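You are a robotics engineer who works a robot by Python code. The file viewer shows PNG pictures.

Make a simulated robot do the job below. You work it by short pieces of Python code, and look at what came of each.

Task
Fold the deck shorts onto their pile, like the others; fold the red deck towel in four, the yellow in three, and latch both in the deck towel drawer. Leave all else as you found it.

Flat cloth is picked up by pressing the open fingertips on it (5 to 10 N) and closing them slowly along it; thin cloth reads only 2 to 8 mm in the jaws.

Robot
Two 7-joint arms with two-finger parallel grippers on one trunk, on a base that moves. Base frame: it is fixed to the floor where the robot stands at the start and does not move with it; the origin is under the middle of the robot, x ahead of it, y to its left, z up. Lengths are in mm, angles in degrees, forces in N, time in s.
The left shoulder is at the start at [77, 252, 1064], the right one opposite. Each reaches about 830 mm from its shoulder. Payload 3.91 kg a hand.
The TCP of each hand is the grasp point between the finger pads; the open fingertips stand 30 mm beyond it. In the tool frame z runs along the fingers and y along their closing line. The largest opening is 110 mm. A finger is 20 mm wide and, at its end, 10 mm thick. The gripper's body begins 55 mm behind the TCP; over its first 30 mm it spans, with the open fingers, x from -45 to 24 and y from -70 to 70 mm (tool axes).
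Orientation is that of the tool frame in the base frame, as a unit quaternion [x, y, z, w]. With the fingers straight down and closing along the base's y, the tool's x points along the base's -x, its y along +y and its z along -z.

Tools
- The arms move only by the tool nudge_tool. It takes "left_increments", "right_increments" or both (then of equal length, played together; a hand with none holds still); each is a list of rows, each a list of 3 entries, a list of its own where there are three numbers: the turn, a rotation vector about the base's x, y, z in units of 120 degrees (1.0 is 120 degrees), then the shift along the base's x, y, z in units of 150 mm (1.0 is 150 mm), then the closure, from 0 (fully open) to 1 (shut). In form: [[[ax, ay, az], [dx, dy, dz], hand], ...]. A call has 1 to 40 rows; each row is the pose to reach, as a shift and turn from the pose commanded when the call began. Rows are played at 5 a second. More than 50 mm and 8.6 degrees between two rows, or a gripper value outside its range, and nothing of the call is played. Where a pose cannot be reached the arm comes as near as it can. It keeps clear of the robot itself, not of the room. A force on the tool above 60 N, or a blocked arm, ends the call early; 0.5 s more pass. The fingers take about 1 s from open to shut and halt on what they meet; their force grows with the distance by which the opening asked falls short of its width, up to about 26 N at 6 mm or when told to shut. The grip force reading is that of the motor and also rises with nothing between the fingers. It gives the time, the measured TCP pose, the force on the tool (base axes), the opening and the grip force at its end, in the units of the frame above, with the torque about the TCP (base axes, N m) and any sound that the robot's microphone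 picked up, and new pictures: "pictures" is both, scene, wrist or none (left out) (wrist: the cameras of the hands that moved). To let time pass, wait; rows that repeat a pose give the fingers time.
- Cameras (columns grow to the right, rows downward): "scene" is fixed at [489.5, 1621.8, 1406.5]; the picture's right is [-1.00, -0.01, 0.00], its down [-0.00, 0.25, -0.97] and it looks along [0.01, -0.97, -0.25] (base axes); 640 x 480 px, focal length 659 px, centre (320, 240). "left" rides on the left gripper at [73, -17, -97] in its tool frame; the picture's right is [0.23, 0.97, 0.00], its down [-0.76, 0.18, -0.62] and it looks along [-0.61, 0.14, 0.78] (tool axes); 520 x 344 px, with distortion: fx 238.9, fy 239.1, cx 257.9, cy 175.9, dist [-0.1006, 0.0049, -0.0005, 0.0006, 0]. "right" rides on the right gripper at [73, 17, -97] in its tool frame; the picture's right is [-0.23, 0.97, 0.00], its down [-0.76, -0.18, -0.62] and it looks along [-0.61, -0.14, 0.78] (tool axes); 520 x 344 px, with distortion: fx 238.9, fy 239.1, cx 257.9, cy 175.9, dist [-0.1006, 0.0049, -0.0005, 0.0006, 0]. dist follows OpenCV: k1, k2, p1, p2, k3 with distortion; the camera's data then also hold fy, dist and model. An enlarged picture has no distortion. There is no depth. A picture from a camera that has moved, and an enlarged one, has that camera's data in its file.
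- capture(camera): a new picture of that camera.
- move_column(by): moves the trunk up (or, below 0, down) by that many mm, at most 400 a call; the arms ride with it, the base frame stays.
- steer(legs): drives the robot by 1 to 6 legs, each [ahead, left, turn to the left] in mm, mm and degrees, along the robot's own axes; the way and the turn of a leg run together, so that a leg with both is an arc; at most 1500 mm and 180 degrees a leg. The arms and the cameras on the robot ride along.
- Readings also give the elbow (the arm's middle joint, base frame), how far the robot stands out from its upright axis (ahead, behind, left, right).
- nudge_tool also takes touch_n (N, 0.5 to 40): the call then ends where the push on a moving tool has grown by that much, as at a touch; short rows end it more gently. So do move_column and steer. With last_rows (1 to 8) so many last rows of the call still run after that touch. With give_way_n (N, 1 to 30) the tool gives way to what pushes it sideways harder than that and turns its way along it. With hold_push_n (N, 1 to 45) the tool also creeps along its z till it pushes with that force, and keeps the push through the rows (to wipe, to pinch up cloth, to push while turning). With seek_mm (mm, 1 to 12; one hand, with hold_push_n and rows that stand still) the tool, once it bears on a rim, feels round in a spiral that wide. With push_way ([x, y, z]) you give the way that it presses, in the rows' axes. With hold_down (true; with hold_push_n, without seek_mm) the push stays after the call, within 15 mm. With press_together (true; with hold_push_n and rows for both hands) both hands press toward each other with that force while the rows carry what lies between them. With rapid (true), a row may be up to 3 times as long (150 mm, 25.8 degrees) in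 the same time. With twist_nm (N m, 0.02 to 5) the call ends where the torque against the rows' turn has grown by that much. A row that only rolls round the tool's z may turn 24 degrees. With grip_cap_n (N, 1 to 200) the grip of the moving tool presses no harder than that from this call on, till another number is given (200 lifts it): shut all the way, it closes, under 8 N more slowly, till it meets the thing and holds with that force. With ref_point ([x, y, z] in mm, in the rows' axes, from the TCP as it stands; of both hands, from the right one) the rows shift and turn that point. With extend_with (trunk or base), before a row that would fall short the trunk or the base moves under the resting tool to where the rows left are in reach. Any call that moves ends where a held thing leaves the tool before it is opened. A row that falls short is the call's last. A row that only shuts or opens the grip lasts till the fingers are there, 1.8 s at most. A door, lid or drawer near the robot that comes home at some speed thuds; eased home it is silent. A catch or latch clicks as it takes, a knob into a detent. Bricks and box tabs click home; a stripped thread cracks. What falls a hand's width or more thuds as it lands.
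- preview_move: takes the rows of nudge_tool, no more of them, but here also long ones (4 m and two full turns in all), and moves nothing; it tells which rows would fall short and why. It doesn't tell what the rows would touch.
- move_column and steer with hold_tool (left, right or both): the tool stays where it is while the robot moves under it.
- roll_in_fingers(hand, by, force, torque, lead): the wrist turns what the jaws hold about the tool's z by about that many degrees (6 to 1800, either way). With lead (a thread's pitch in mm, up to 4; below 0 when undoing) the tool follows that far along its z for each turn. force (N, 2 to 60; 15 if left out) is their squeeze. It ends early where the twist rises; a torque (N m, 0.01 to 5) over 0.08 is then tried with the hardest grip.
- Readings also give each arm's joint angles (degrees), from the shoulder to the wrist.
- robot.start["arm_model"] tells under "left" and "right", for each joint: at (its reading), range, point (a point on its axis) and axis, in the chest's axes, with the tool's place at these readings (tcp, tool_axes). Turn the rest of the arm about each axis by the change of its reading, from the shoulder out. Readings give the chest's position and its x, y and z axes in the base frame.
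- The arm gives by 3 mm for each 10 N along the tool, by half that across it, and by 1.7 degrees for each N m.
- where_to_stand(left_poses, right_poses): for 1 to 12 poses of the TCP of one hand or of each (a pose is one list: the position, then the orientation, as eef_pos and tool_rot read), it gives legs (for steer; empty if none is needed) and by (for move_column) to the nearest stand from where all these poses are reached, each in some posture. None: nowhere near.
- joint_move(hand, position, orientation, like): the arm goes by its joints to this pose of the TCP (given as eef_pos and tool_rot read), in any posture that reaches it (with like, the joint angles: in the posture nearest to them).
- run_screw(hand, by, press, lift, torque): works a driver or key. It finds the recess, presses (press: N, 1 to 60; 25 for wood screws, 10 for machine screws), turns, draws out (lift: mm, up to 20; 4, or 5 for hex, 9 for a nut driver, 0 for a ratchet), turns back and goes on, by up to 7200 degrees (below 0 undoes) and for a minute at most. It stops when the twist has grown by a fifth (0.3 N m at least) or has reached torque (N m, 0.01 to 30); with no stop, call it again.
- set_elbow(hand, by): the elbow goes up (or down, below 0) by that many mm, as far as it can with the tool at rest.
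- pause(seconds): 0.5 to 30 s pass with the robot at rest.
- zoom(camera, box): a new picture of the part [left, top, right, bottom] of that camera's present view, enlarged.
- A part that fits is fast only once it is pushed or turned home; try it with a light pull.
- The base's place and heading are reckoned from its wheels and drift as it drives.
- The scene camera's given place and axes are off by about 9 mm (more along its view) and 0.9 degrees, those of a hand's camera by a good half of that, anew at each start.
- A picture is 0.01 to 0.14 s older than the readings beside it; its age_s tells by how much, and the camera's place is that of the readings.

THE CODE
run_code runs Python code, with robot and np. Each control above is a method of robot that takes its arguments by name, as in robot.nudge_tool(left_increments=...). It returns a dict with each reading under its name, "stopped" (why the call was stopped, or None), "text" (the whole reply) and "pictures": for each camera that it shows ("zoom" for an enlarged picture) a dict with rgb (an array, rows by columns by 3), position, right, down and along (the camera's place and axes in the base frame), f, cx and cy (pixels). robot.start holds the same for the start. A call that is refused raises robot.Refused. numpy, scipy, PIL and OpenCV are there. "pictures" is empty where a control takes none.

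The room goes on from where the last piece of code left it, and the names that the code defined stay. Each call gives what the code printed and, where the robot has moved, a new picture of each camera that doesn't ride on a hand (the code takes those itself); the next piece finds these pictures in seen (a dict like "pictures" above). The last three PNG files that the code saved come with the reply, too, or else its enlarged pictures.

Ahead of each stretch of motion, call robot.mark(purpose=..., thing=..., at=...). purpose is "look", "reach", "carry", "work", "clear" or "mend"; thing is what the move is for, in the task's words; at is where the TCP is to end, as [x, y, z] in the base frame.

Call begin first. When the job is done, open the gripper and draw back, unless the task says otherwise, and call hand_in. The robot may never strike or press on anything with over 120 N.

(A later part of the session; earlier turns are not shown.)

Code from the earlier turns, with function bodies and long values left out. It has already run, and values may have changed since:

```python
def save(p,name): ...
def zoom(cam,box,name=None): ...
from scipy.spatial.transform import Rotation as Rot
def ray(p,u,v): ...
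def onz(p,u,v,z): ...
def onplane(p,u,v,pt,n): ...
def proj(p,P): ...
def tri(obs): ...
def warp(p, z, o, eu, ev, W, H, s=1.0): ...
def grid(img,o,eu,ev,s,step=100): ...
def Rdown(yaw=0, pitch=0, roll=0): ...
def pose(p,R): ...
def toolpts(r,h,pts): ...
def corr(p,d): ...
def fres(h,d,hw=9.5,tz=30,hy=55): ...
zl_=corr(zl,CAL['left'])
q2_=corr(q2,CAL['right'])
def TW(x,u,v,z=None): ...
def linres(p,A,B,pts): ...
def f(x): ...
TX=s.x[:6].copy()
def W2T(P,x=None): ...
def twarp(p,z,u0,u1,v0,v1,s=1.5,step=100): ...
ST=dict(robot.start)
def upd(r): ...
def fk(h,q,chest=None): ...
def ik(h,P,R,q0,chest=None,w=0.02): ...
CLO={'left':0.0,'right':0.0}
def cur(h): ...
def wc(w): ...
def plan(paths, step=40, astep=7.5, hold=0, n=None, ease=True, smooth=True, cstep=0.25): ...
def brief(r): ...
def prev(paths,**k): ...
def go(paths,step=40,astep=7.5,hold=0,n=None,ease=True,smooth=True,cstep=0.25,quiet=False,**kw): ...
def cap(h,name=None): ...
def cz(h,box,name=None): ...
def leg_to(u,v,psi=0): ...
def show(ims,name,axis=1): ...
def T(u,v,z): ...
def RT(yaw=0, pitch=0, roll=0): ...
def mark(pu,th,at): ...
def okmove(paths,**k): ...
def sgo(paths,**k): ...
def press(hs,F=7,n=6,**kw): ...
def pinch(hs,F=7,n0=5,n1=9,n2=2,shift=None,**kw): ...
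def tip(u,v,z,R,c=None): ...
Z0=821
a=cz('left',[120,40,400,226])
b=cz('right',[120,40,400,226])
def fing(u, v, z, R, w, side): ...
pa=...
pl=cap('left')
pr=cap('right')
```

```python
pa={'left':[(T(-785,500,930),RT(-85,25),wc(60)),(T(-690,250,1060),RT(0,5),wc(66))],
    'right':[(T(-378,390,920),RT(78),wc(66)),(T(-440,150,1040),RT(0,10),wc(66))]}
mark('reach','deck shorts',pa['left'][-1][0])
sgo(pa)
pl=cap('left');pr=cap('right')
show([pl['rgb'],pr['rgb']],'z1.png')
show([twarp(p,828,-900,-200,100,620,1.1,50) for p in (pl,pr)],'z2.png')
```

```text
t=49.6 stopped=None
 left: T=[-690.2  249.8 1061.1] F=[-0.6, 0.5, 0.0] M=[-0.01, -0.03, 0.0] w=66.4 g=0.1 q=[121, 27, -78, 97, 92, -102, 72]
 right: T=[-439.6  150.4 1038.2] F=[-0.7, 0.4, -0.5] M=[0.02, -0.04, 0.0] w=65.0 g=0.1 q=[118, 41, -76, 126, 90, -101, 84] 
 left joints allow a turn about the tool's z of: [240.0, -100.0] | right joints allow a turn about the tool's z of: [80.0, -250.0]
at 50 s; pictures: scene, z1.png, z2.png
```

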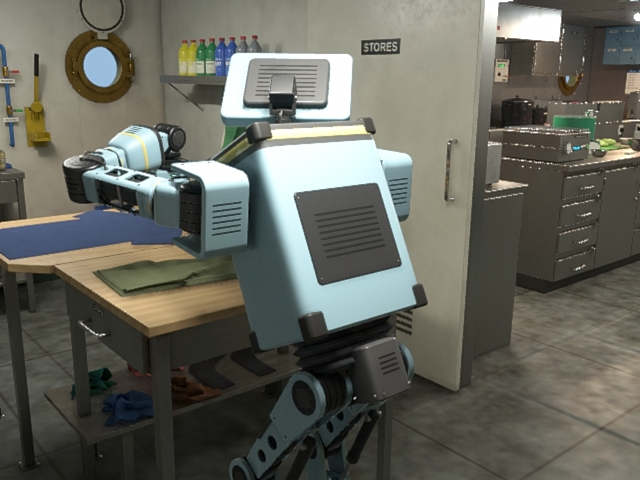

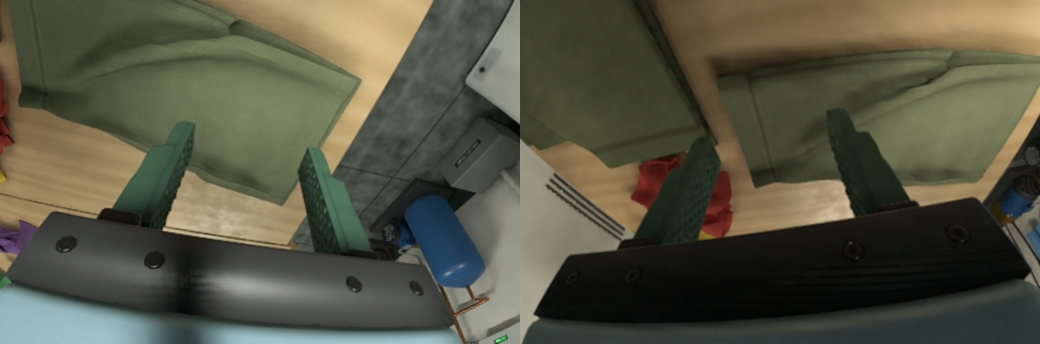

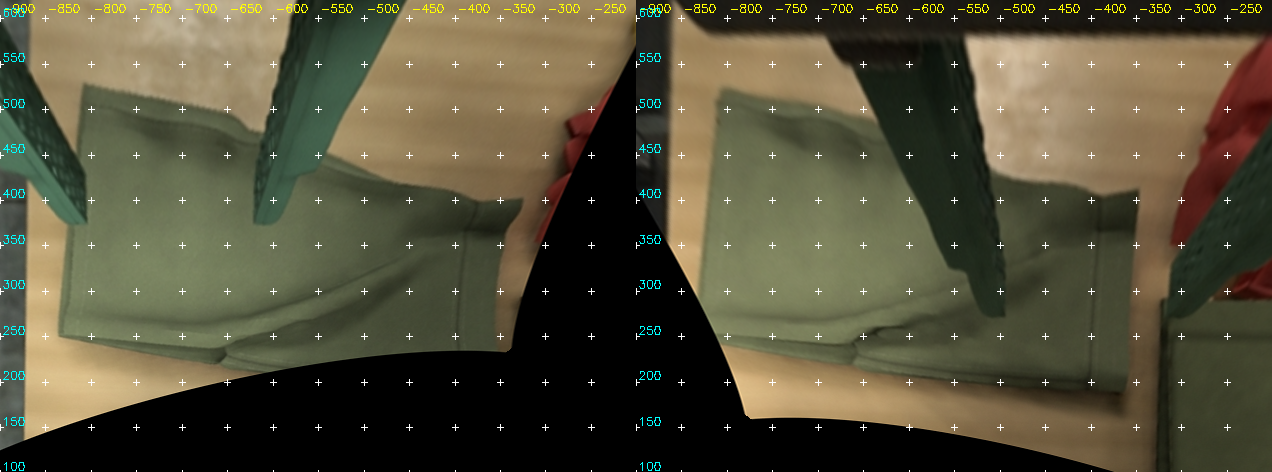

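```python
zq=cz('right',[0,0,240,200],'z3.png')
show([twarp(p,845,-380,40,-20,400,1.0,50) for p in (q2_,zl_,pr)],'z1.png')
print('C',W2T(tri([(zl_,171,303),(pr,196,141)])[0]),tri([(zl_,171,303),(pr,196,141)])[1])
X,e=tri([(q2_,122,274),(pr,88,167)]);print('D',W2T(X),e)
X,e=tri([(pl,19,106),(pr,234,186)]);print('top waist corner',W2T(X),e)
for bu,bv in((-520,-205),(-500,-195)):
    o=T(bu,bv,0)-T(*W2T(ST['robot x, y, heading'])[:2],0)
    def sh(w): return (w[0]-o,w[1],w[2])
    pa={'left':[sh(tip(-388,345,Z0+60,RT(-5,0),.4)),sh(tip(-388,345,Z0+5,RT(-5,0),1)),sh(tip(-450,351,Z0+130,RT(-5,0),1)),sh(tip(-590,364,Z0+180,RT(-5,0),1)),sh(tip(-720,376,Z0+120,RT(-5,0),1)),sh(tip(-775,381,Z0+25,RT(-5,0),1))],
       'right':[sh(tip(-400,204,Z0+60,RT(-5,20),.4)),sh(tip(-400,204,Z0+5,RT(-5,20),1)),sh(tip(-462,210,Z0+130,RT(-5,20),1)),sh(tip(-602,223,Z0+180,RT(-5,20),1)),sh(tip(-732,235,Z0+120,RT(-5,20),1)),sh(tip(-787,240,Z0+25,RT(-5,20),1))]}
    print(bu,bv,okmove(pa))
```

```text
C [-338.6  259.3  864. ] [1.3, 1.3]
D [-142.4  267.2  853.6] [0.2, 0.2]
top waist corner [-355.3  380.7  852.6] [2.1, 2.1]
-520 -205 (False, "left hand would fall short: row 9, 10, 11 (row 9: the arm would meet the robot's body; short by 22.0 mm and 0.0 degrees; another posture of the arm reaches the last pose; with extend_with the robot looks for a place from which the rows are in reach)\nright hand would fall short: row 22, 23, 24, 25, 26, 27 (row 22: the arm would meet the robot's body; short by 13.0 mm and 0.0 degrees; no clear posture reaches the last pose from here; it does with the base 0.0 mm ahead and 100.0 to the left; it does with the tool turned by [16.0, -23.0, 10.0] degrees about the base axes; with extend_with the robot looks for a place from which the rows are in reach)", 27)
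-500 -195 (False, "right hand would fall short: row 21, 22, 23, 24, 25, 26 (row 21: the arm would meet the robot's body; short by 39.0 mm and 0.0 degrees; no clear posture reaches the last pose from here; it does with the base 141.0 mm ahead and 141.0 to the left; with extend_with the robot looks for a place from which the rows are in reach)", 26)
at 50 s; pictures: scene, z3.png, z1.png
```

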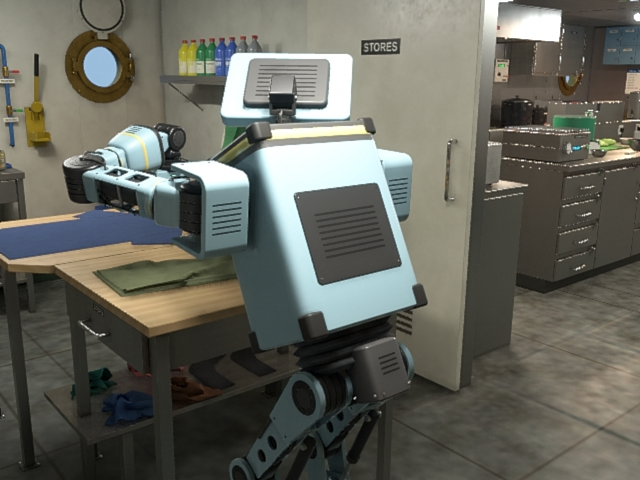

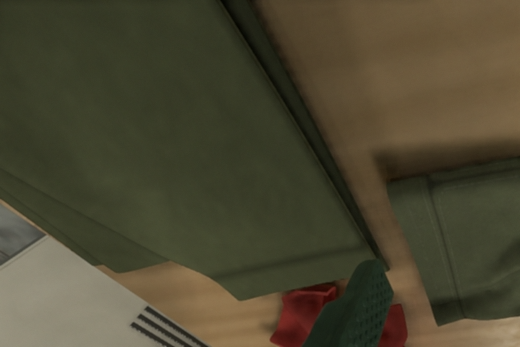

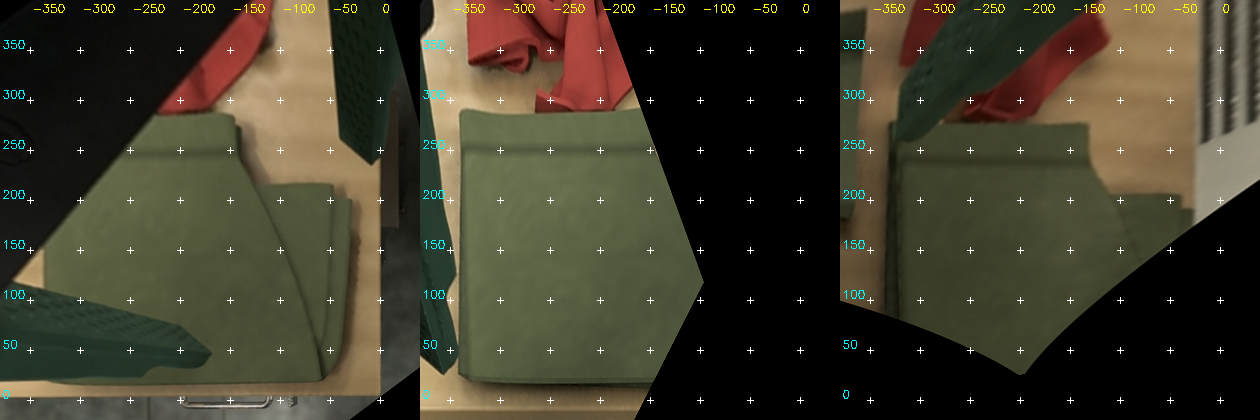

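```python
mark('work','deck shorts',T(-395,205,858))
sgo({'right':[tip(-398,228,Z0+50,RT(-3,2),wc(30)),tip(-394,236,Z0+14,RT(-5),wc(30))]})
r=sgo({'right':[tip(-394,236,827.5,RT(-5),wc(30))]},n=2,hold=3)
pr=cap('right');pl=cap('left')
show([pl['rgb'],pr['rgb']],'z1.png')
```

```text
t=51.6 stopped=None
 left: T=[-690.1  249.7 1061.1] F=[-0.2, 0.2, 0.5] M=[-0.03, 0.02, -0.03] w=66.4 g=0.1 q=[122, 27, -78, 97, 92, -102, 72]
 right: T=[-393.8  236.4  864.5] F=[0.0, 0.0, 0.3] M=[0.02, 0.01, 0.03] w=29.9 g=0.0 q=[101, 41, -85, 102, 78, -88, 65] 
 right joints allow a turn about the tool's z of: [110.0, -230.0]
t=52.7 stopped=None
 left: T=[-690.   249.7 1061.1] F=[-0.4, 0.4, -0.2] M=[-0.02, 0.01, -0.01] w=66.4 g=0.1 q=[122, 27, -78, 97, 92, -102, 72]
 right: T=[-394.   237.   858.4] F=[0.3, 0.3, 0.5] M=[0.03, 0.01, 0.0] w=29.8 g=0.0 q=[101, 41, -85, 102, 77, -88, 65] 
 right joints allow a turn about the tool's z of: [110.0, -230.0]
at 53 s; pictures: scene, z1.png
```

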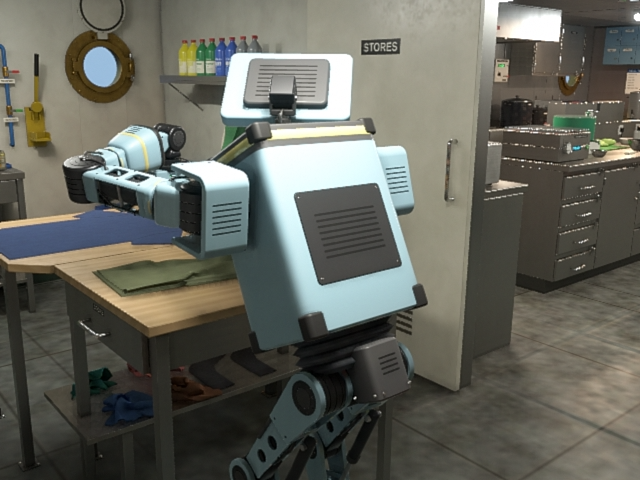

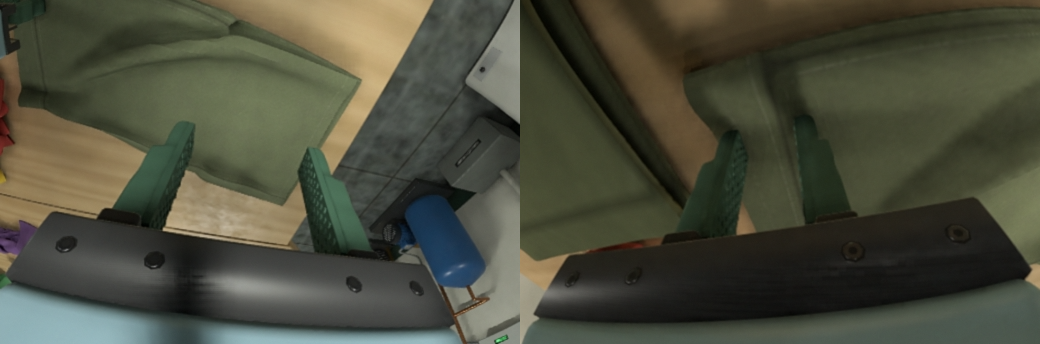

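```python
a0=cz('left',[0,40,150,140])
r=sgo({'right':[tip(-394,233,826.8,RT(-5),wc(30)),tip(-396,214,826.8,RT(-5),wc(30))]},n=5,hold=2)
a1=cz('left',[0,40,150,140]);pr=cap('right');pl=cap('left')
show([a0['rgb'],a1['rgb']],'z1.png');show([pl['rgb'],pr['rgb']],'z2.png')
```

```text
t=54.2 stopped=None
 left: T=[-690.2  249.8 1061.1] F=[-0.7, 0.1, 0.4] M=[0.04, -0.01, 0.03] w=66.4 g=0.1 q=[122, 27, -78, 97, 92, -102, 72]
 right: T=[-395.9  212.8  857.8] F=[0.3, -1.7, 2.0] M=[-0.06, -0.07, 0.0] w=29.9 g=0.1 q=[101, 43, -86, 107, 77, -87, 69] 
 right joints allow a turn about the tool's z of: [100.0, -240.0]
at 54 s; pictures: scene, z1.png, z2.png
```

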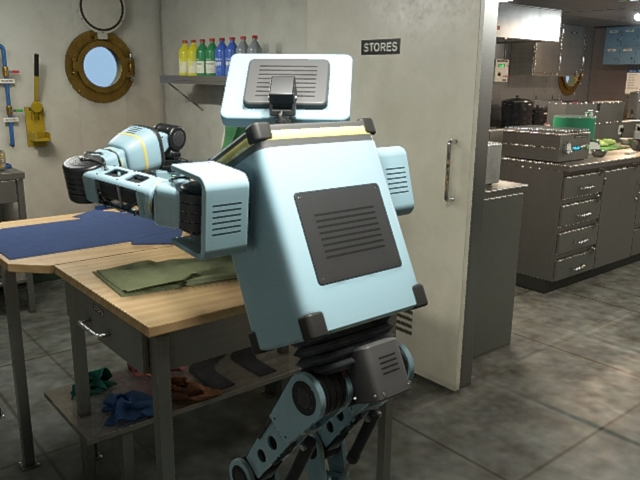

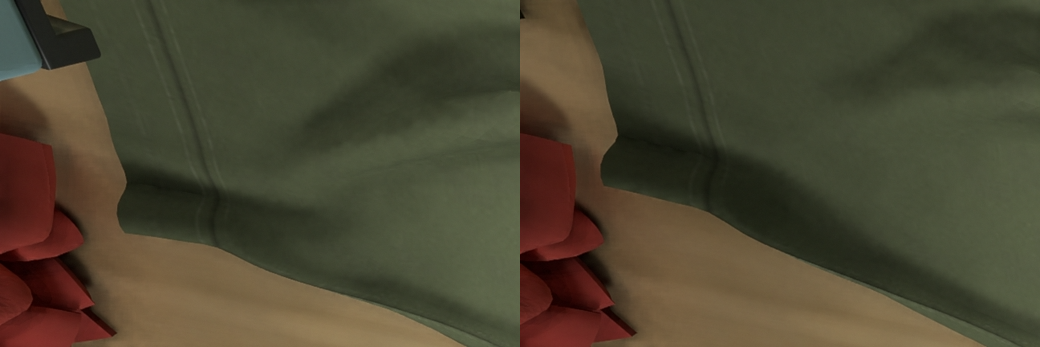

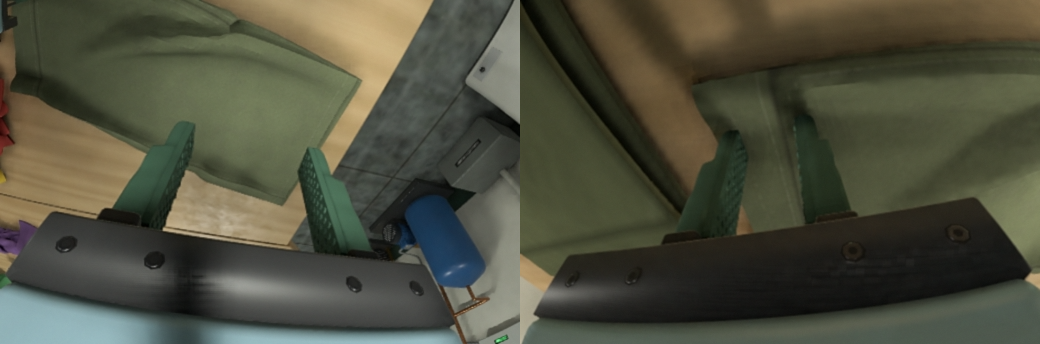

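```python
def brief(r):
    s=f"t={r.get('time_s')} stopped={r.get('stopped')} base={W2T(ST['robot x, y, heading'])[:2]} psi={ST['robot x, y, heading'][2]-TX[2]:.1f}"
    for h in('left','right'):
        R=Rot.from_quat(ST[h+'_tool_rot']); tp=W2T(np.array(ST[h+'_eef_pos'])+30*R.apply([0,0,1]))
        s+=f"\n {h}: tip={tp} F={ST[h+'_ft_force']} M={ST[h+'_moment']} w={ST[h+'_gripper_width']} g={ST[h+'_grasp_force']} q={np.round(ST[h+'_joint angles']).astype(int).tolist()} elb={np.round(W2T(ST[h+'_elbow']))}"
    known=('time_s','left_','right_','trunk travel','robot x','stands out','chest ','left joints','right joints')
    extra=[l for l in r['text'].split('\n') if not l.startswith(known)]
    print(s,'\n',' | '.join(extra))
mark('clear','deck shorts',T(-330,230,990))
sgo({'right':[(T(-392,214,910),RT(-8),wc(40)),(T(-300,215,990),RT(-30),wc(66))]})
lg=leg_to(-425,-245,38);print(lg)
mark('reach','deck shorts',T(-400,330,990))
r=upd(robot.steer(legs=[lg])); brief(r)
pl=cap('left');pr=cap('right')
show([pl['rgb'],pr['rgb']],'z1.png')
show([twarp(p,828,-900,-200,100,620,1.1,50) for p in (pl,pr)],'z2.png')
```

```text
t=55.9 stopped=None base=[-593.1 -262.2] psi=-0.8
 left: tip=[-690.2  251.7 1029.4] F=[1.1, -0.6, 1.3] M=[-0.01, -0.04, -0.03] w=66.4 g=0.0 q=[121, 27, -78, 97, 92, -102, 72] elb=[-965.  117. 1175.]
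 right: tip=[-300.9  215.6  958.7] F=[-0.4, 0.7, 0.2] M=[0.0, -0.01, -0.02] w=66.0 g=0.0 q=[111, 56, -77, 109, 90, -99, 82] elb=[ -78.    5. 1131.] 
 
[-38.05432564675911, -167.96232738606898, 38.755727790559355]
t=58.2 stopped=None base=[-429.  -244.6] psi=37.4
 left: tip=[-822.8   97.1 1029. ] F=[0.5, -0.7, -0.1] M=[-0.01, -0.01, -0.02] w=66.4 g=0.1 q=[121, 27, -78, 97, 92, -102, 72] elb=[-953. -180. 1176.]
 right: tip=[-496.7  311.2  960. ] F=[0.5, 0.6, 0.0] M=[0.01, 0.01, 0.01] w=66.0 g=0.1 q=[111, 56, -77, 109, 90, -99, 82] elb=[-192.  285. 1130.]
at 58 s; pictures: scene, z1.png, z2.png
```

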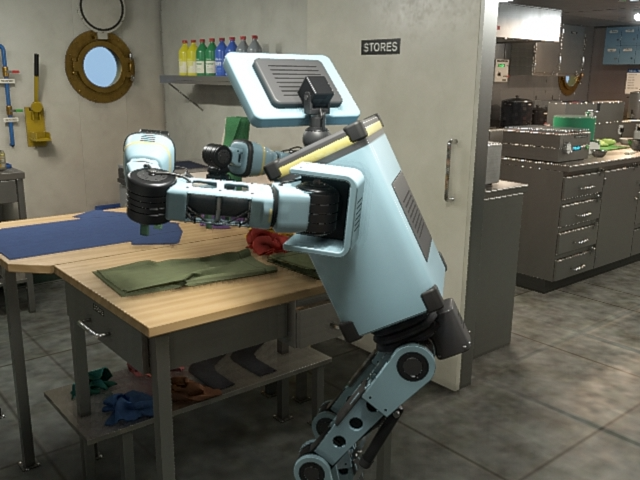

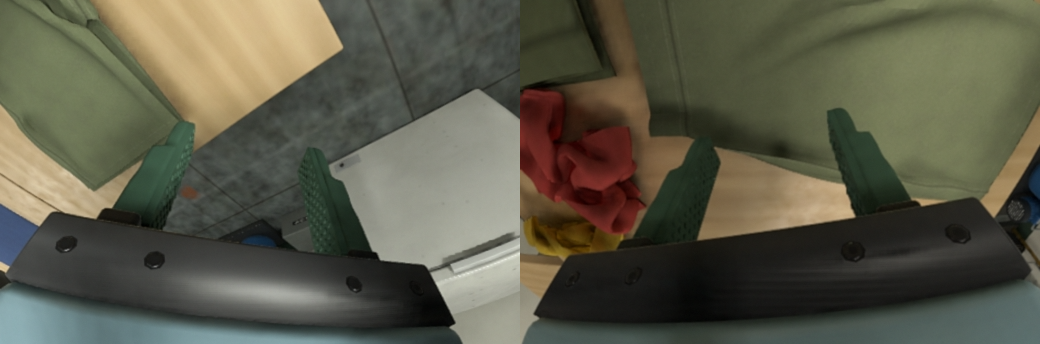

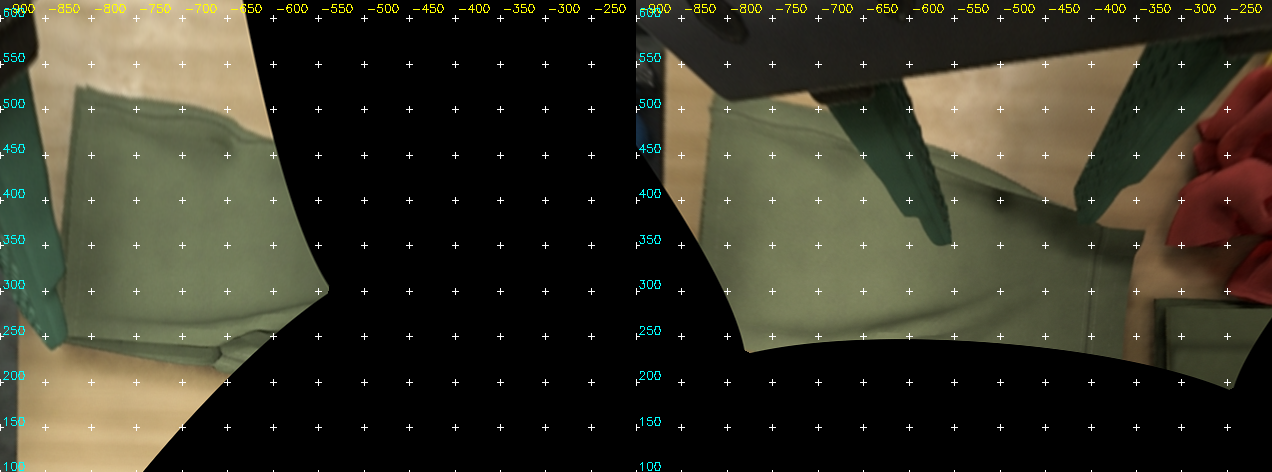

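```python
hov={'left':[tip(-600,130,Z0+170,RT(15,10),wc(66)),tip(-470,170,Z0+110,RT(0,14),wc(66)),tip(-412,198,Z0+50,RT(-5,14),wc(66))],
     'right':[tip(-440,335,Z0+140,RT(80,0),wc(66)),tip(-400,340,Z0+100,RT(140,0),wc(66)),tip(-398,330,Z0+50,RT(175,-3),wc(66))]}
print(okmove(hov))
full={'left':hov['left']+[tip(-412,198,Z0+5,RT(-5,14),1),tip(-640,220,Z0+190,RT(-5,20),1),tip(-805,240,Z0+25,RT(-5,26),1)],
      'right':hov['right']+[tip(-398,330,Z0+5,RT(175,-3),1),tip(-626,352,Z0+190,RT(175,5),1),tip(-791,372,Z0+25,RT(175,12),1)]}
print(okmove(full,step=48,astep=8.3))
```

```text
(False, "left hand would fall short: row 18, 19, 20, 21, 22, 23, 24 (row 18: the arm would meet the robot's body; short by 15.0 mm and 2.0 degrees; no clear posture reaches the last pose from here; it does with the base -71.0 mm ahead and -71.0 to the left; it does with the tool turned by [-17.0, 24.0, -7.0] degrees about the base axes; with extend_with the robot looks for a place from which the rows are in reach)", 24)
Traceback (most recent call last):
  File "code31", line 7, in <module>
    print(okmove(full,step=48,astep=8.3))
          ~~~~~~^^^^^^^^^^^^^^^^^^^^^^^^
  File "code18", line 3, in okmove
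    a=plan(paths,**k); r=robot.preview_move(**a); return r['text'].startswith('every row'),r['text'],len(next(iter(a.values())))
                         ~~~~~~~~~~~~~~~~~~^^^^^
Refused: the rows must be a list of 1 to 40 entries
at 58 s; pictures: scene
```

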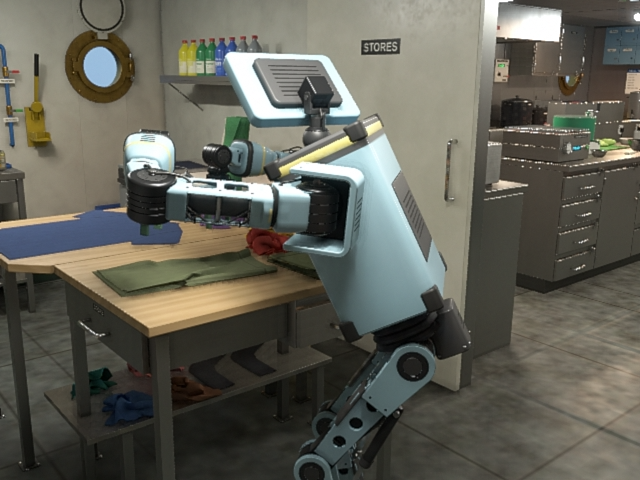

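```python
hov={'right':[tip(-440,305,Z0+125,RT(80,0),wc(66)),tip(-400,288,Z0+75,RT(150,0),wc(66)),tip(-397,284,Z0+40,RT(174,0),wc(66)),tip(-397,284,Z0+15,RT(174,0),wc(66))]}
mark('reach','deck shorts',hov['right'][-1][0])
sgo(hov,astep=8.2)
pr=cap('right')
show([pr['rgb'],twarp(pr,829,-500,-300,200,400,0.55,50)],'z1.png')
```

```text
t=63.2 stopped=None base=[-428.7 -244.6] psi=37.5
 left: tip=[-822.6   96.8 1029.3] F=[-0.5, 0.6, -0.2] M=[-0.01, 0.01, -0.04] w=66.4 g=0.0 q=[122, 27, -78, 97, 92, -102, 72] elb=[-953. -180. 1176.]
 right: tip=[-396.5  283.5  834.7] F=[0.3, 0.0, -0.6] M=[-0.05, 0.0, 0.0] w=66.0 g=0.1 q=[98, 73, -85, 123, 78, -82, -86] elb=[ -91.  246. 1099.]
at 63 s; pictures: scene, z1.png
```

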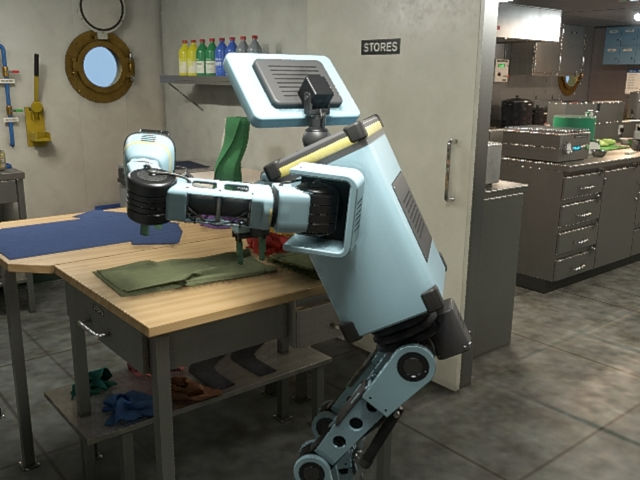

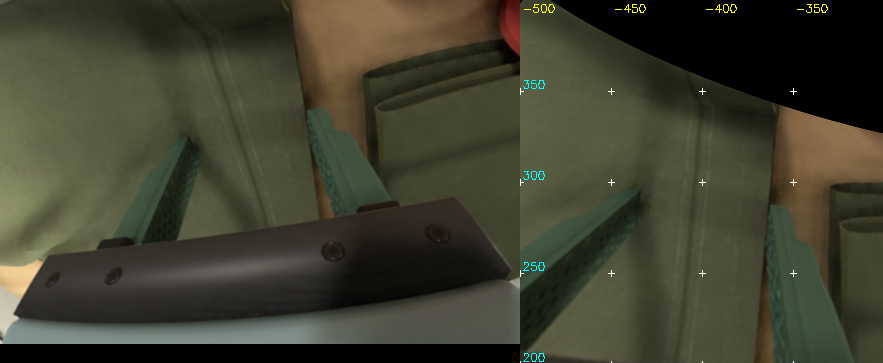

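```python
sgo({'right':[tip(-407,285,Z0+12,RT(174,0),wc(66))]},n=2,quiet=True)
pinch(['right'],F=8,n0=4,n1=9,n2=2)
pr=cap('right');b=cz('right',[140,20,400,220])
show([pr['rgb'],b['rgb']],'z1.png')
```

```text
t=73.4 stopped=None base=[-428.7 -244.6] psi=37.5
 left: tip=[-822.2   95.4 1030.1] F=[0.2, -0.4, 0.4] M=[-0.04, 0.02, 0.0] w=66.4 g=0.1 q=[122, 27, -78, 97, 92, -102, 72] elb=[-953. -180. 1176.]
 right: tip=[-405.9  285.4  826.4] F=[-1.3, -0.6, 7.4] M=[-0.03, 0.02, 0.02] w=6.4 g=4.8 q=[96, 71, -85, 121, 77, -82, -86] elb=[-103.  251. 1096.]
at 73 s; pictures: scene, z1.png
```

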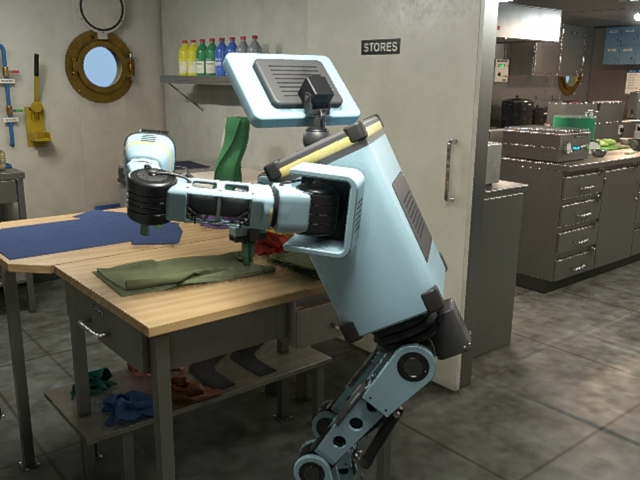

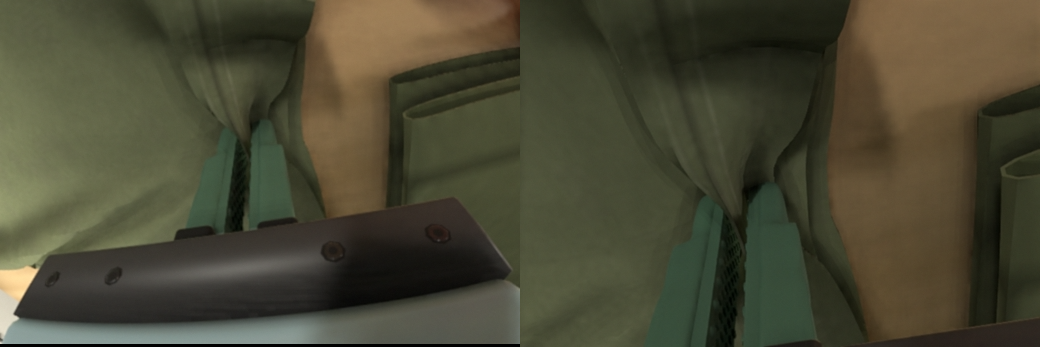

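```python
s1=zoom('scene',[205,232,295,292],'z1.png')
b=cz('right',[220,30,340,170],'z2.png')
print(robot.capture(camera='right')['text'])
```

```text
taken
at 73 s; pictures: z1.png, z2.png
```

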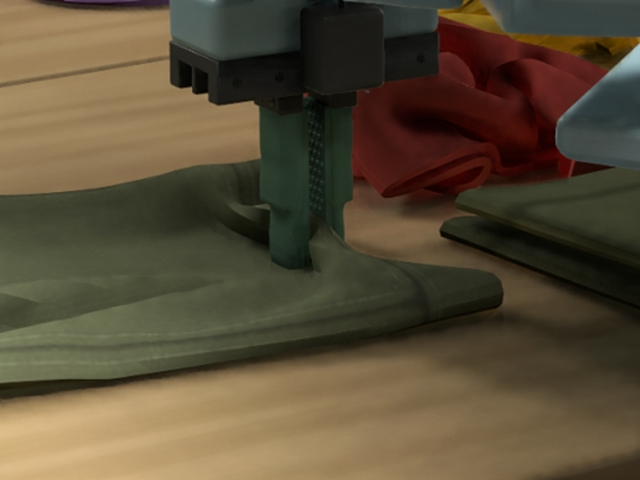

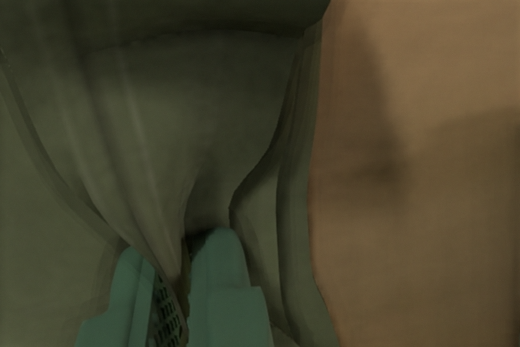

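```python
mark('mend','deck shorts',T(-392,288,856))
rows=[[[0,0,0],[0,0,0],1-(1-wc(66))*k/4] for k in range(1,5)]
r=upd(robot.nudge_tool(right_increments=rows,hold_push_n=4)); CLO['right']=wc(66); brief(r)
pr=cap('right');b=cz('right',[140,20,400,220])
show([pr['rgb'],b['rgb'],twarp(pr,829,-500,-300,200,400,0.55,50)],'z1.png')
```

```text
t=75.2 stopped=None base=[-428.7 -244.5] psi=37.5
 left: tip=[-822.    95.7 1030.2] F=[-0.8, 0.5, -0.7] M=[0.03, -0.01, -0.02] w=66.4 g=0.1 q=[122, 27, -78, 97, 92, -102, 72] elb=[-953. -180. 1176.]
 right: tip=[-406.3  285.4  824.1] F=[-0.9, -0.8, 3.2] M=[0.02, -0.03, -0.01] w=66.1 g=0.1 q=[96, 71, -85, 121, 77, -82, -86] elb=[-101.  249. 1093.]
at 75 s; pictures: scene, z1.png
```

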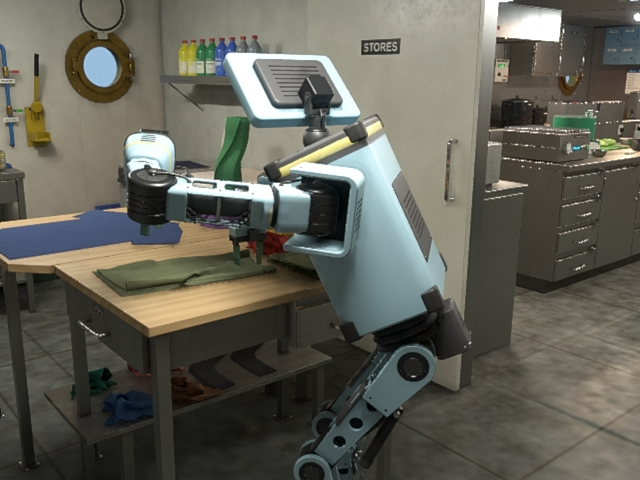

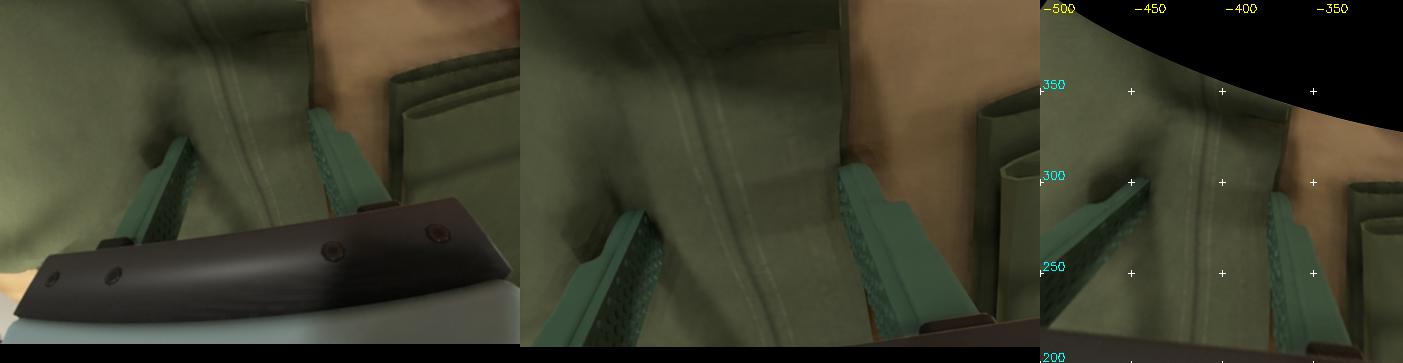

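```python
def tiltR(R,side,t): return R*Rot.from_euler('x',side*t,degrees=True)
def scoop(spec,F=5,n0=4,n1=8,wend=10,frac=1.0):
    # spec {hand:side}: outer finger (side) stays on the table while it sweeps to the inner one
    a={}
    for h,side in spec.items():
        p,R=cur(h); y=R.apply([0,side,0]); yh=y*[1,1,0]; yh/=np.linalg.norm(yh); w0=110*(1-CLO[h]); rows=[[[0,0,0],[0,0,0],CLO[h]]]*n0
        for k in range(1,n1+1):
            w=w0*(1-k/n1); d=(w0-max(w,wend))/2
            sh=-yh*d*frac+np.array([0,0,y[2]*d])
            rows.append([[0,0,0],[float(x) for x in sh/150],wc(w)])
        rows+=[rows[-1]]*2
        a[h+'_increments']=rows
    r=upd(robot.nudge_tool(**a,hold_push_n=F))
    for h in spec: CLO[h]=1.0
    brief(r); return r
Rs=tiltR(RT(174),1,10)
sgo({'right':[fing(-372,282,840,RT(174),66,1),fing(-362,283,836,Rs,66,1),fing(-362,283,825,Rs,66,1)]},step=12,astep=5)
pr0=cap('right')
scoop({'right':1})
pr=cap('right');b=cz('right',[140,20,400,220])
show([pr0['rgb'],pr['rgb'],b['rgb']],'z1.png')
s1=zoom('scene',[205,232,295,292],'z2.png')
```

```text
t=76.8 stopped=None base=[-428.7 -244.6] psi=37.5
 left: tip=[-822.3   95.8 1029.9] F=[-0.6, -0.8, 0.3] M=[-0.03, 0.01, -0.03] w=66.4 g=0.1 q=[122, 27, -78, 97, 92, -102, 72] elb=[-953. -180. 1176.]
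 right: tip=[-394.2  286.4  829.3] F=[-0.4, -0.2, 0.3] M=[0.03, 0.02, -0.01] w=66.3 g=0.1 q=[93, 80, -83, 125, 78, -69, -90] elb=[ -60.  222. 1108.] 
 
t=84.6 stopped=None base=[-428.7 -244.6] psi=37.5
 left: tip=[-822.1   95.6 1030.1] F=[0.4, -0.5, 0.4] M=[0.02, 0.01, 0.01] w=66.4 g=0.1 q=[122, 27, -78, 97, 92, -102, 72] elb=[-953. -180. 1176.]
 right: tip=[-422.3  289.6  827.3] F=[-1.4, -1.2, 5.3] M=[0.01, 0.02, -0.01] w=8.1 g=7.0 q=[93, 75, -82, 123, 76, -71, -87] elb=[ -83.  235. 1101.]
at 85 s; pictures: scene, z1.png, z2.png
```

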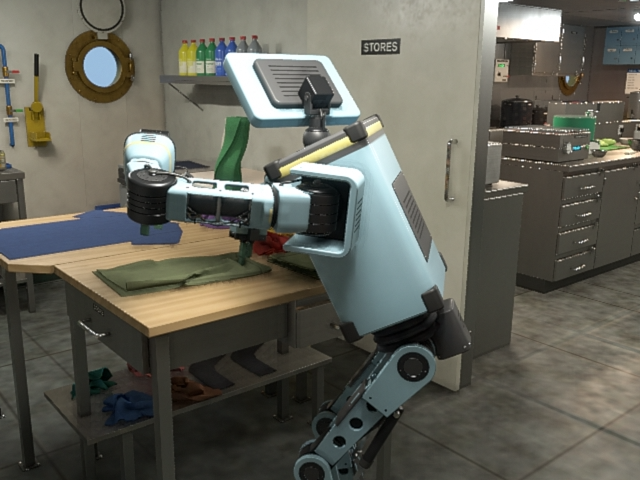

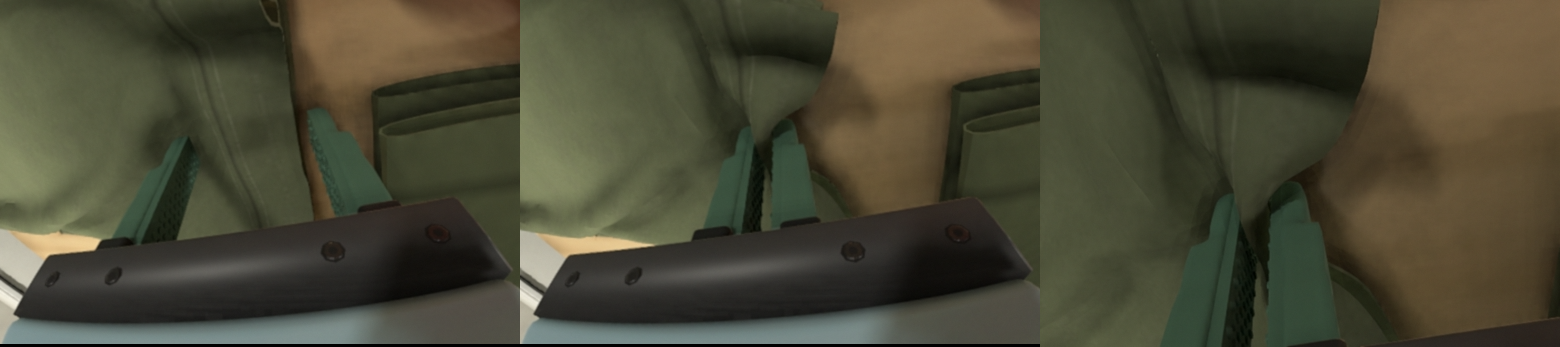

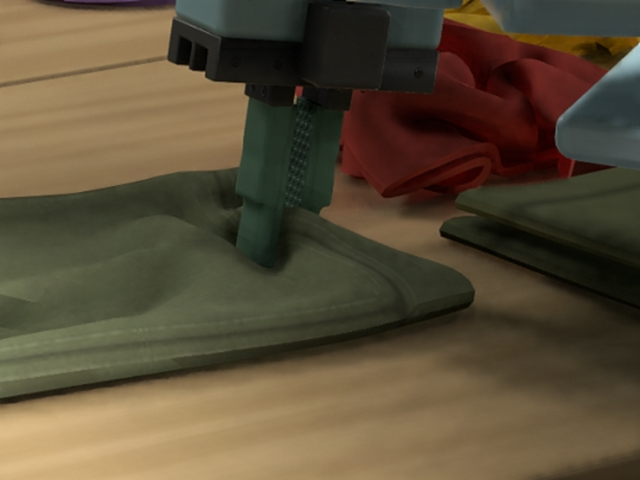

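```python
mark('work','deck shorts',T(-781,323,880))
sgo({'right':[tip(-428,290,Z0+40,tiltR(RT(174),1,10),1),tip(-470,294,Z0+105,tiltR(RT(174),1,8),1)]},step=22)
pr=cap('right');pl=cap('left')
show([pl['rgb'],pr['rgb']],'z1.png')
s1=zoom('scene',[160,195,300,300],'z2.png')
```

```text
t=86.5 stopped=None base=[-428.7 -244.6] psi=37.5
 left: tip=[-822.1   95.9 1030. ] F=[0.4, -0.2, 0.5] M=[-0.01, -0.01, -0.04] w=66.4 g=0.0 q=[122, 27, -78, 97, 92, -102, 72] elb=[-953. -180. 1176.]
 right: tip=[-470.   292.7  925.4] F=[0.3, -1.1, -0.6] M=[0.01, 0.02, -0.02] w=7.3 g=5.3 q=[104, 66, -74, 120, 87, -88, -83] elb=[-132.  264. 1110.]
at 87 s; pictures: scene, z1.png, z2.png
```

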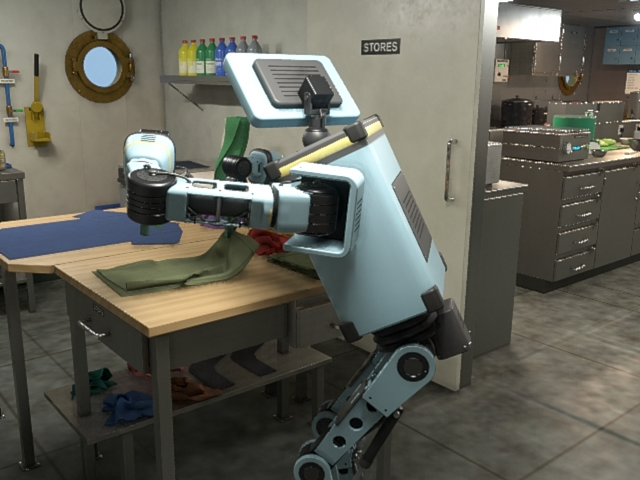

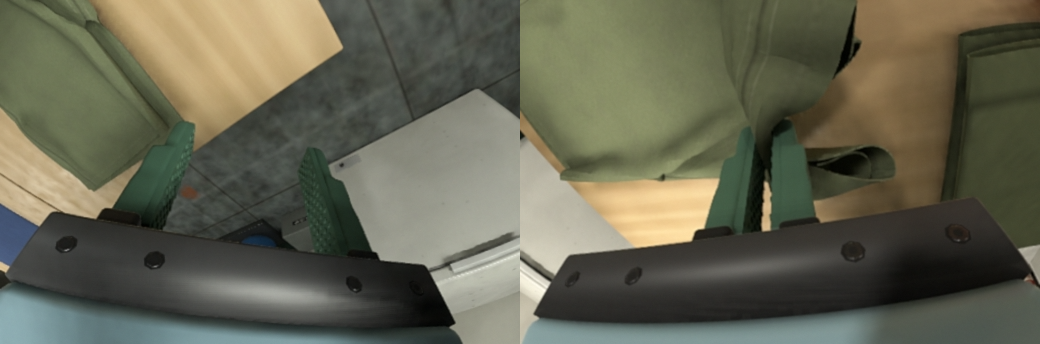

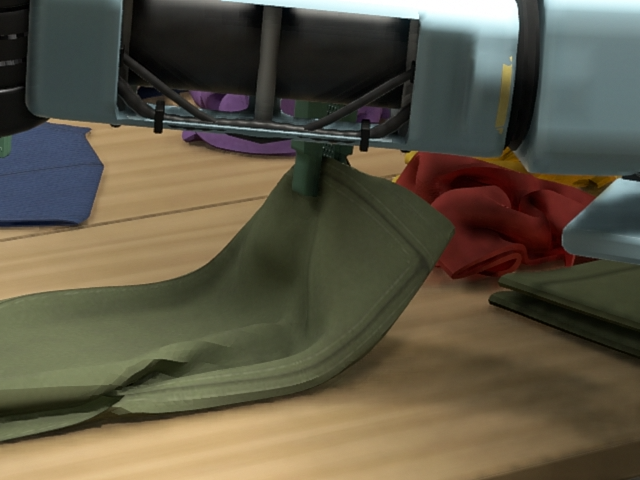

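```python
pa={'right':[tip(-545,302,Z0+165,tiltR(RT(174),1,5),1),tip(-640,312,Z0+180,tiltR(RT(174,3),1,2),1),tip(-735,322,Z0+140,tiltR(RT(174,6),1,2),1),tip(-785,328,Z0+75,tiltR(RT(174,8),1,3),1),tip(-799,329,Z0+30,tiltR(RT(174,8),1,4),1)]}
print(okmove(pa,step=28))
sgo(pa,step=28)
pr=cap('right');pl=cap('left')
show([pl['rgb'],pr['rgb']],'z1.png')
s1=zoom('scene',[70,215,230,320],'z2.png')
```

```text
(True, 'every row is in reach', 17)
t=90.6 stopped=None base=[-428.8 -244.5] psi=37.5
 left: tip=[-822.4   95.7 1029.9] F=[-0.8, -0.2, 0.1] M=[0.0, 0.04, 0.0] w=66.4 g=0.0 q=[121, 27, -78, 97, 91, -102, 72] elb=[-948. -184. 1175.]
 right: tip=[-799.7  328.2  851.2] F=[0.0, 0.4, 1.4] M=[0.0, -0.04, -0.02] w=7.3 g=6.0 q=[107, 0, -84, 40, 71, -81, -96] elb=[-490.  201. 1092.]
at 91 s; pictures: scene, z1.png, z2.png
```

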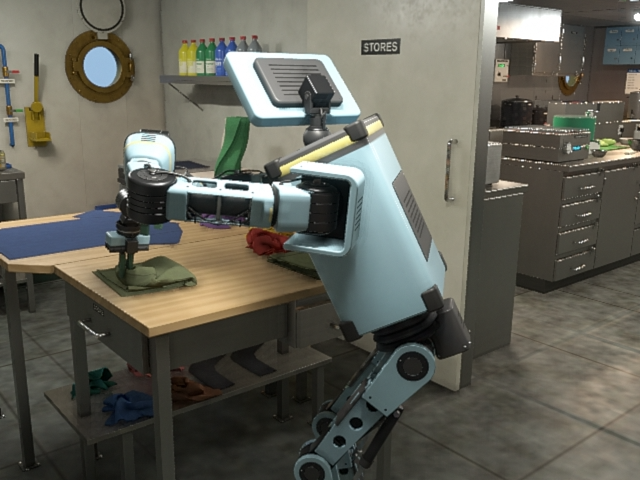

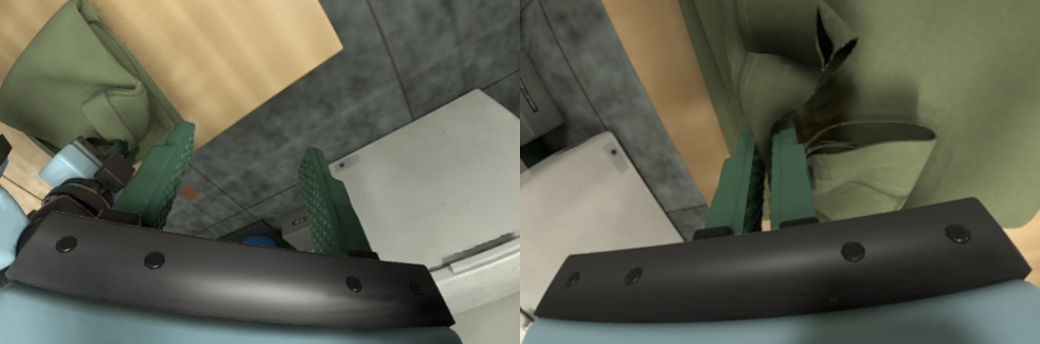

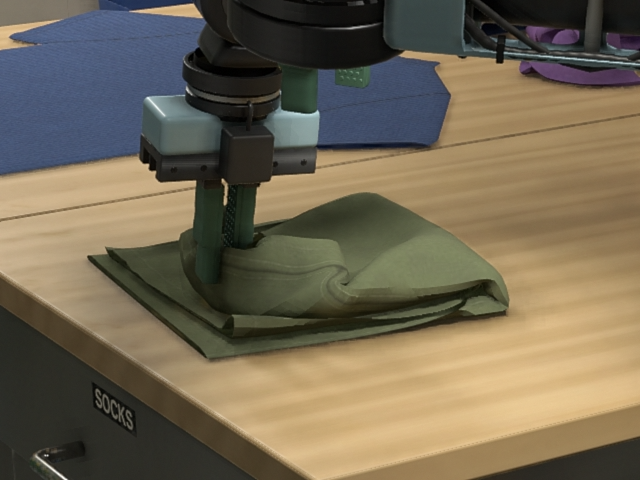

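```python
R1=tiltR(RT(174,10),1,12);R2=tiltR(RT(174,12),1,24);R3=tiltR(RT(174,13),1,33)
pa={'right':[fing(-794,328,Z0+26,R1,45,1),fing(-835,332,Z0+20,R2,45,1),fing(-872,336,Z0+19,R3,40,1)]}
print(okmove(pa,step=12,astep=4))
sgo(pa,step=12,astep=4)
pr=cap('right');pl=cap('left')
show([pl['rgb'],pr['rgb']],'z1.png')
s1=zoom('scene',[70,215,230,320],'z2.png')
```

```text
(True, 'every row is in reach', 10)
t=93.5 stopped=None base=[-428.7 -244.6] psi=37.5
 left: tip=[-822.    95.9 1030. ] F=[0.1, -0.3, 0.0] M=[0.03, 0.02, 0.01] w=66.4 g=0.0 q=[121, 27, -78, 97, 92, -102, 72] elb=[-952. -182. 1173.]
 right: tip=[-888.2  336.5  850.1] F=[0.3, -0.5, -0.2] M=[-0.03, 0.05, 0.01] w=40.7 g=0.6 q=[102, 4, -83, 48, 63, -51, -91] elb=[-470.  211. 1059.]
at 94 s; pictures: scene, z1.png, z2.png
```

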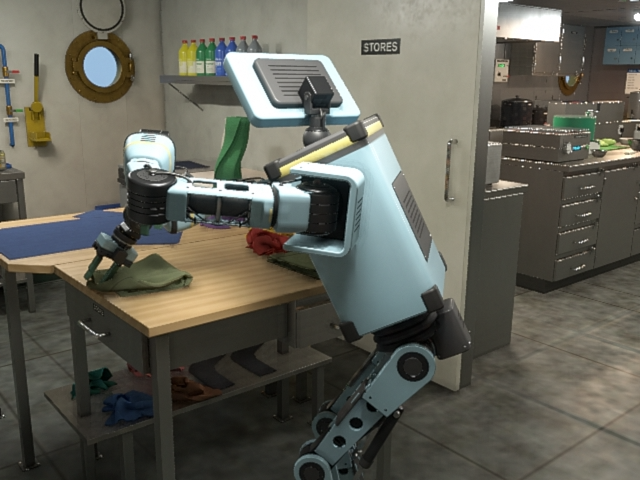

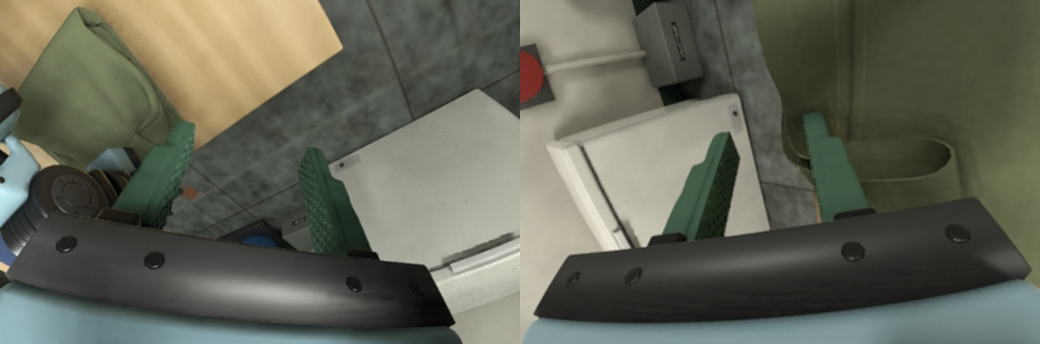

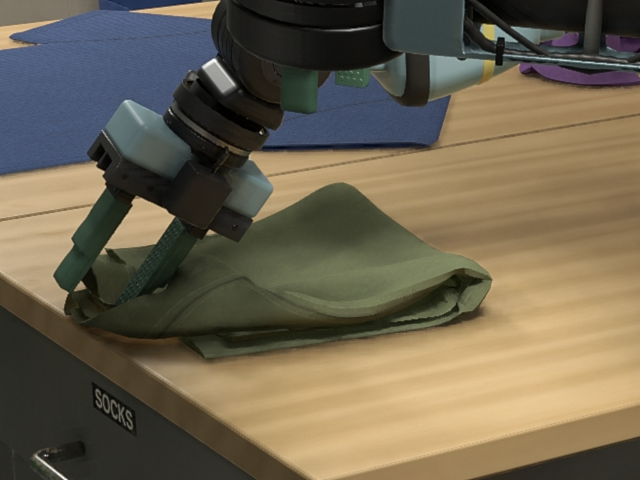

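```python
pa={'right':[tip(-885,336,Z0+70,tiltR(RT(174,10),1,28),wc(50)),tip(-800,360,Z0+150,tiltR(RT(174,5),1,12),wc(70)),tip(-680,420,Z0+190,tiltR(RT(174,0),1,5),wc(90))]}
mark('reach','deck shorts',pa['right'][-1][0])
sgo(pa)
pr=cap('right');pl=cap('left')
show([pl['rgb'],pr['rgb']],'z1.png')
s1=cz('scene',[70,215,230,320],'z2.png')
show([twarp(p,838,-950,-500,130,580,0.75,50) for p in (pl,pr)],'z3.png')
```

```text
t=96.3 stopped=None base=[-428.7 -244.5] psi=37.5
 left: tip=[-822.3   95.8 1029.9] F=[0.8, -0.4, -0.7] M=[-0.02, -0.01, 0.02] w=66.4 g=0.1 q=[121, 27, -78, 97, 91, -102, 72] elb=[-952. -183. 1175.]
 right: tip=[-679.2  418.9 1012.1] F=[0.0, -0.4, -0.2] M=[-0.06, -0.02, 0.03] w=89.6 g=0.1 q=[120, 20, -77, 48, 84, -98, -108] elb=[-398.  264. 1167.]
at 96 s; pictures: scene, z1.png, z2.png, z3.png
```

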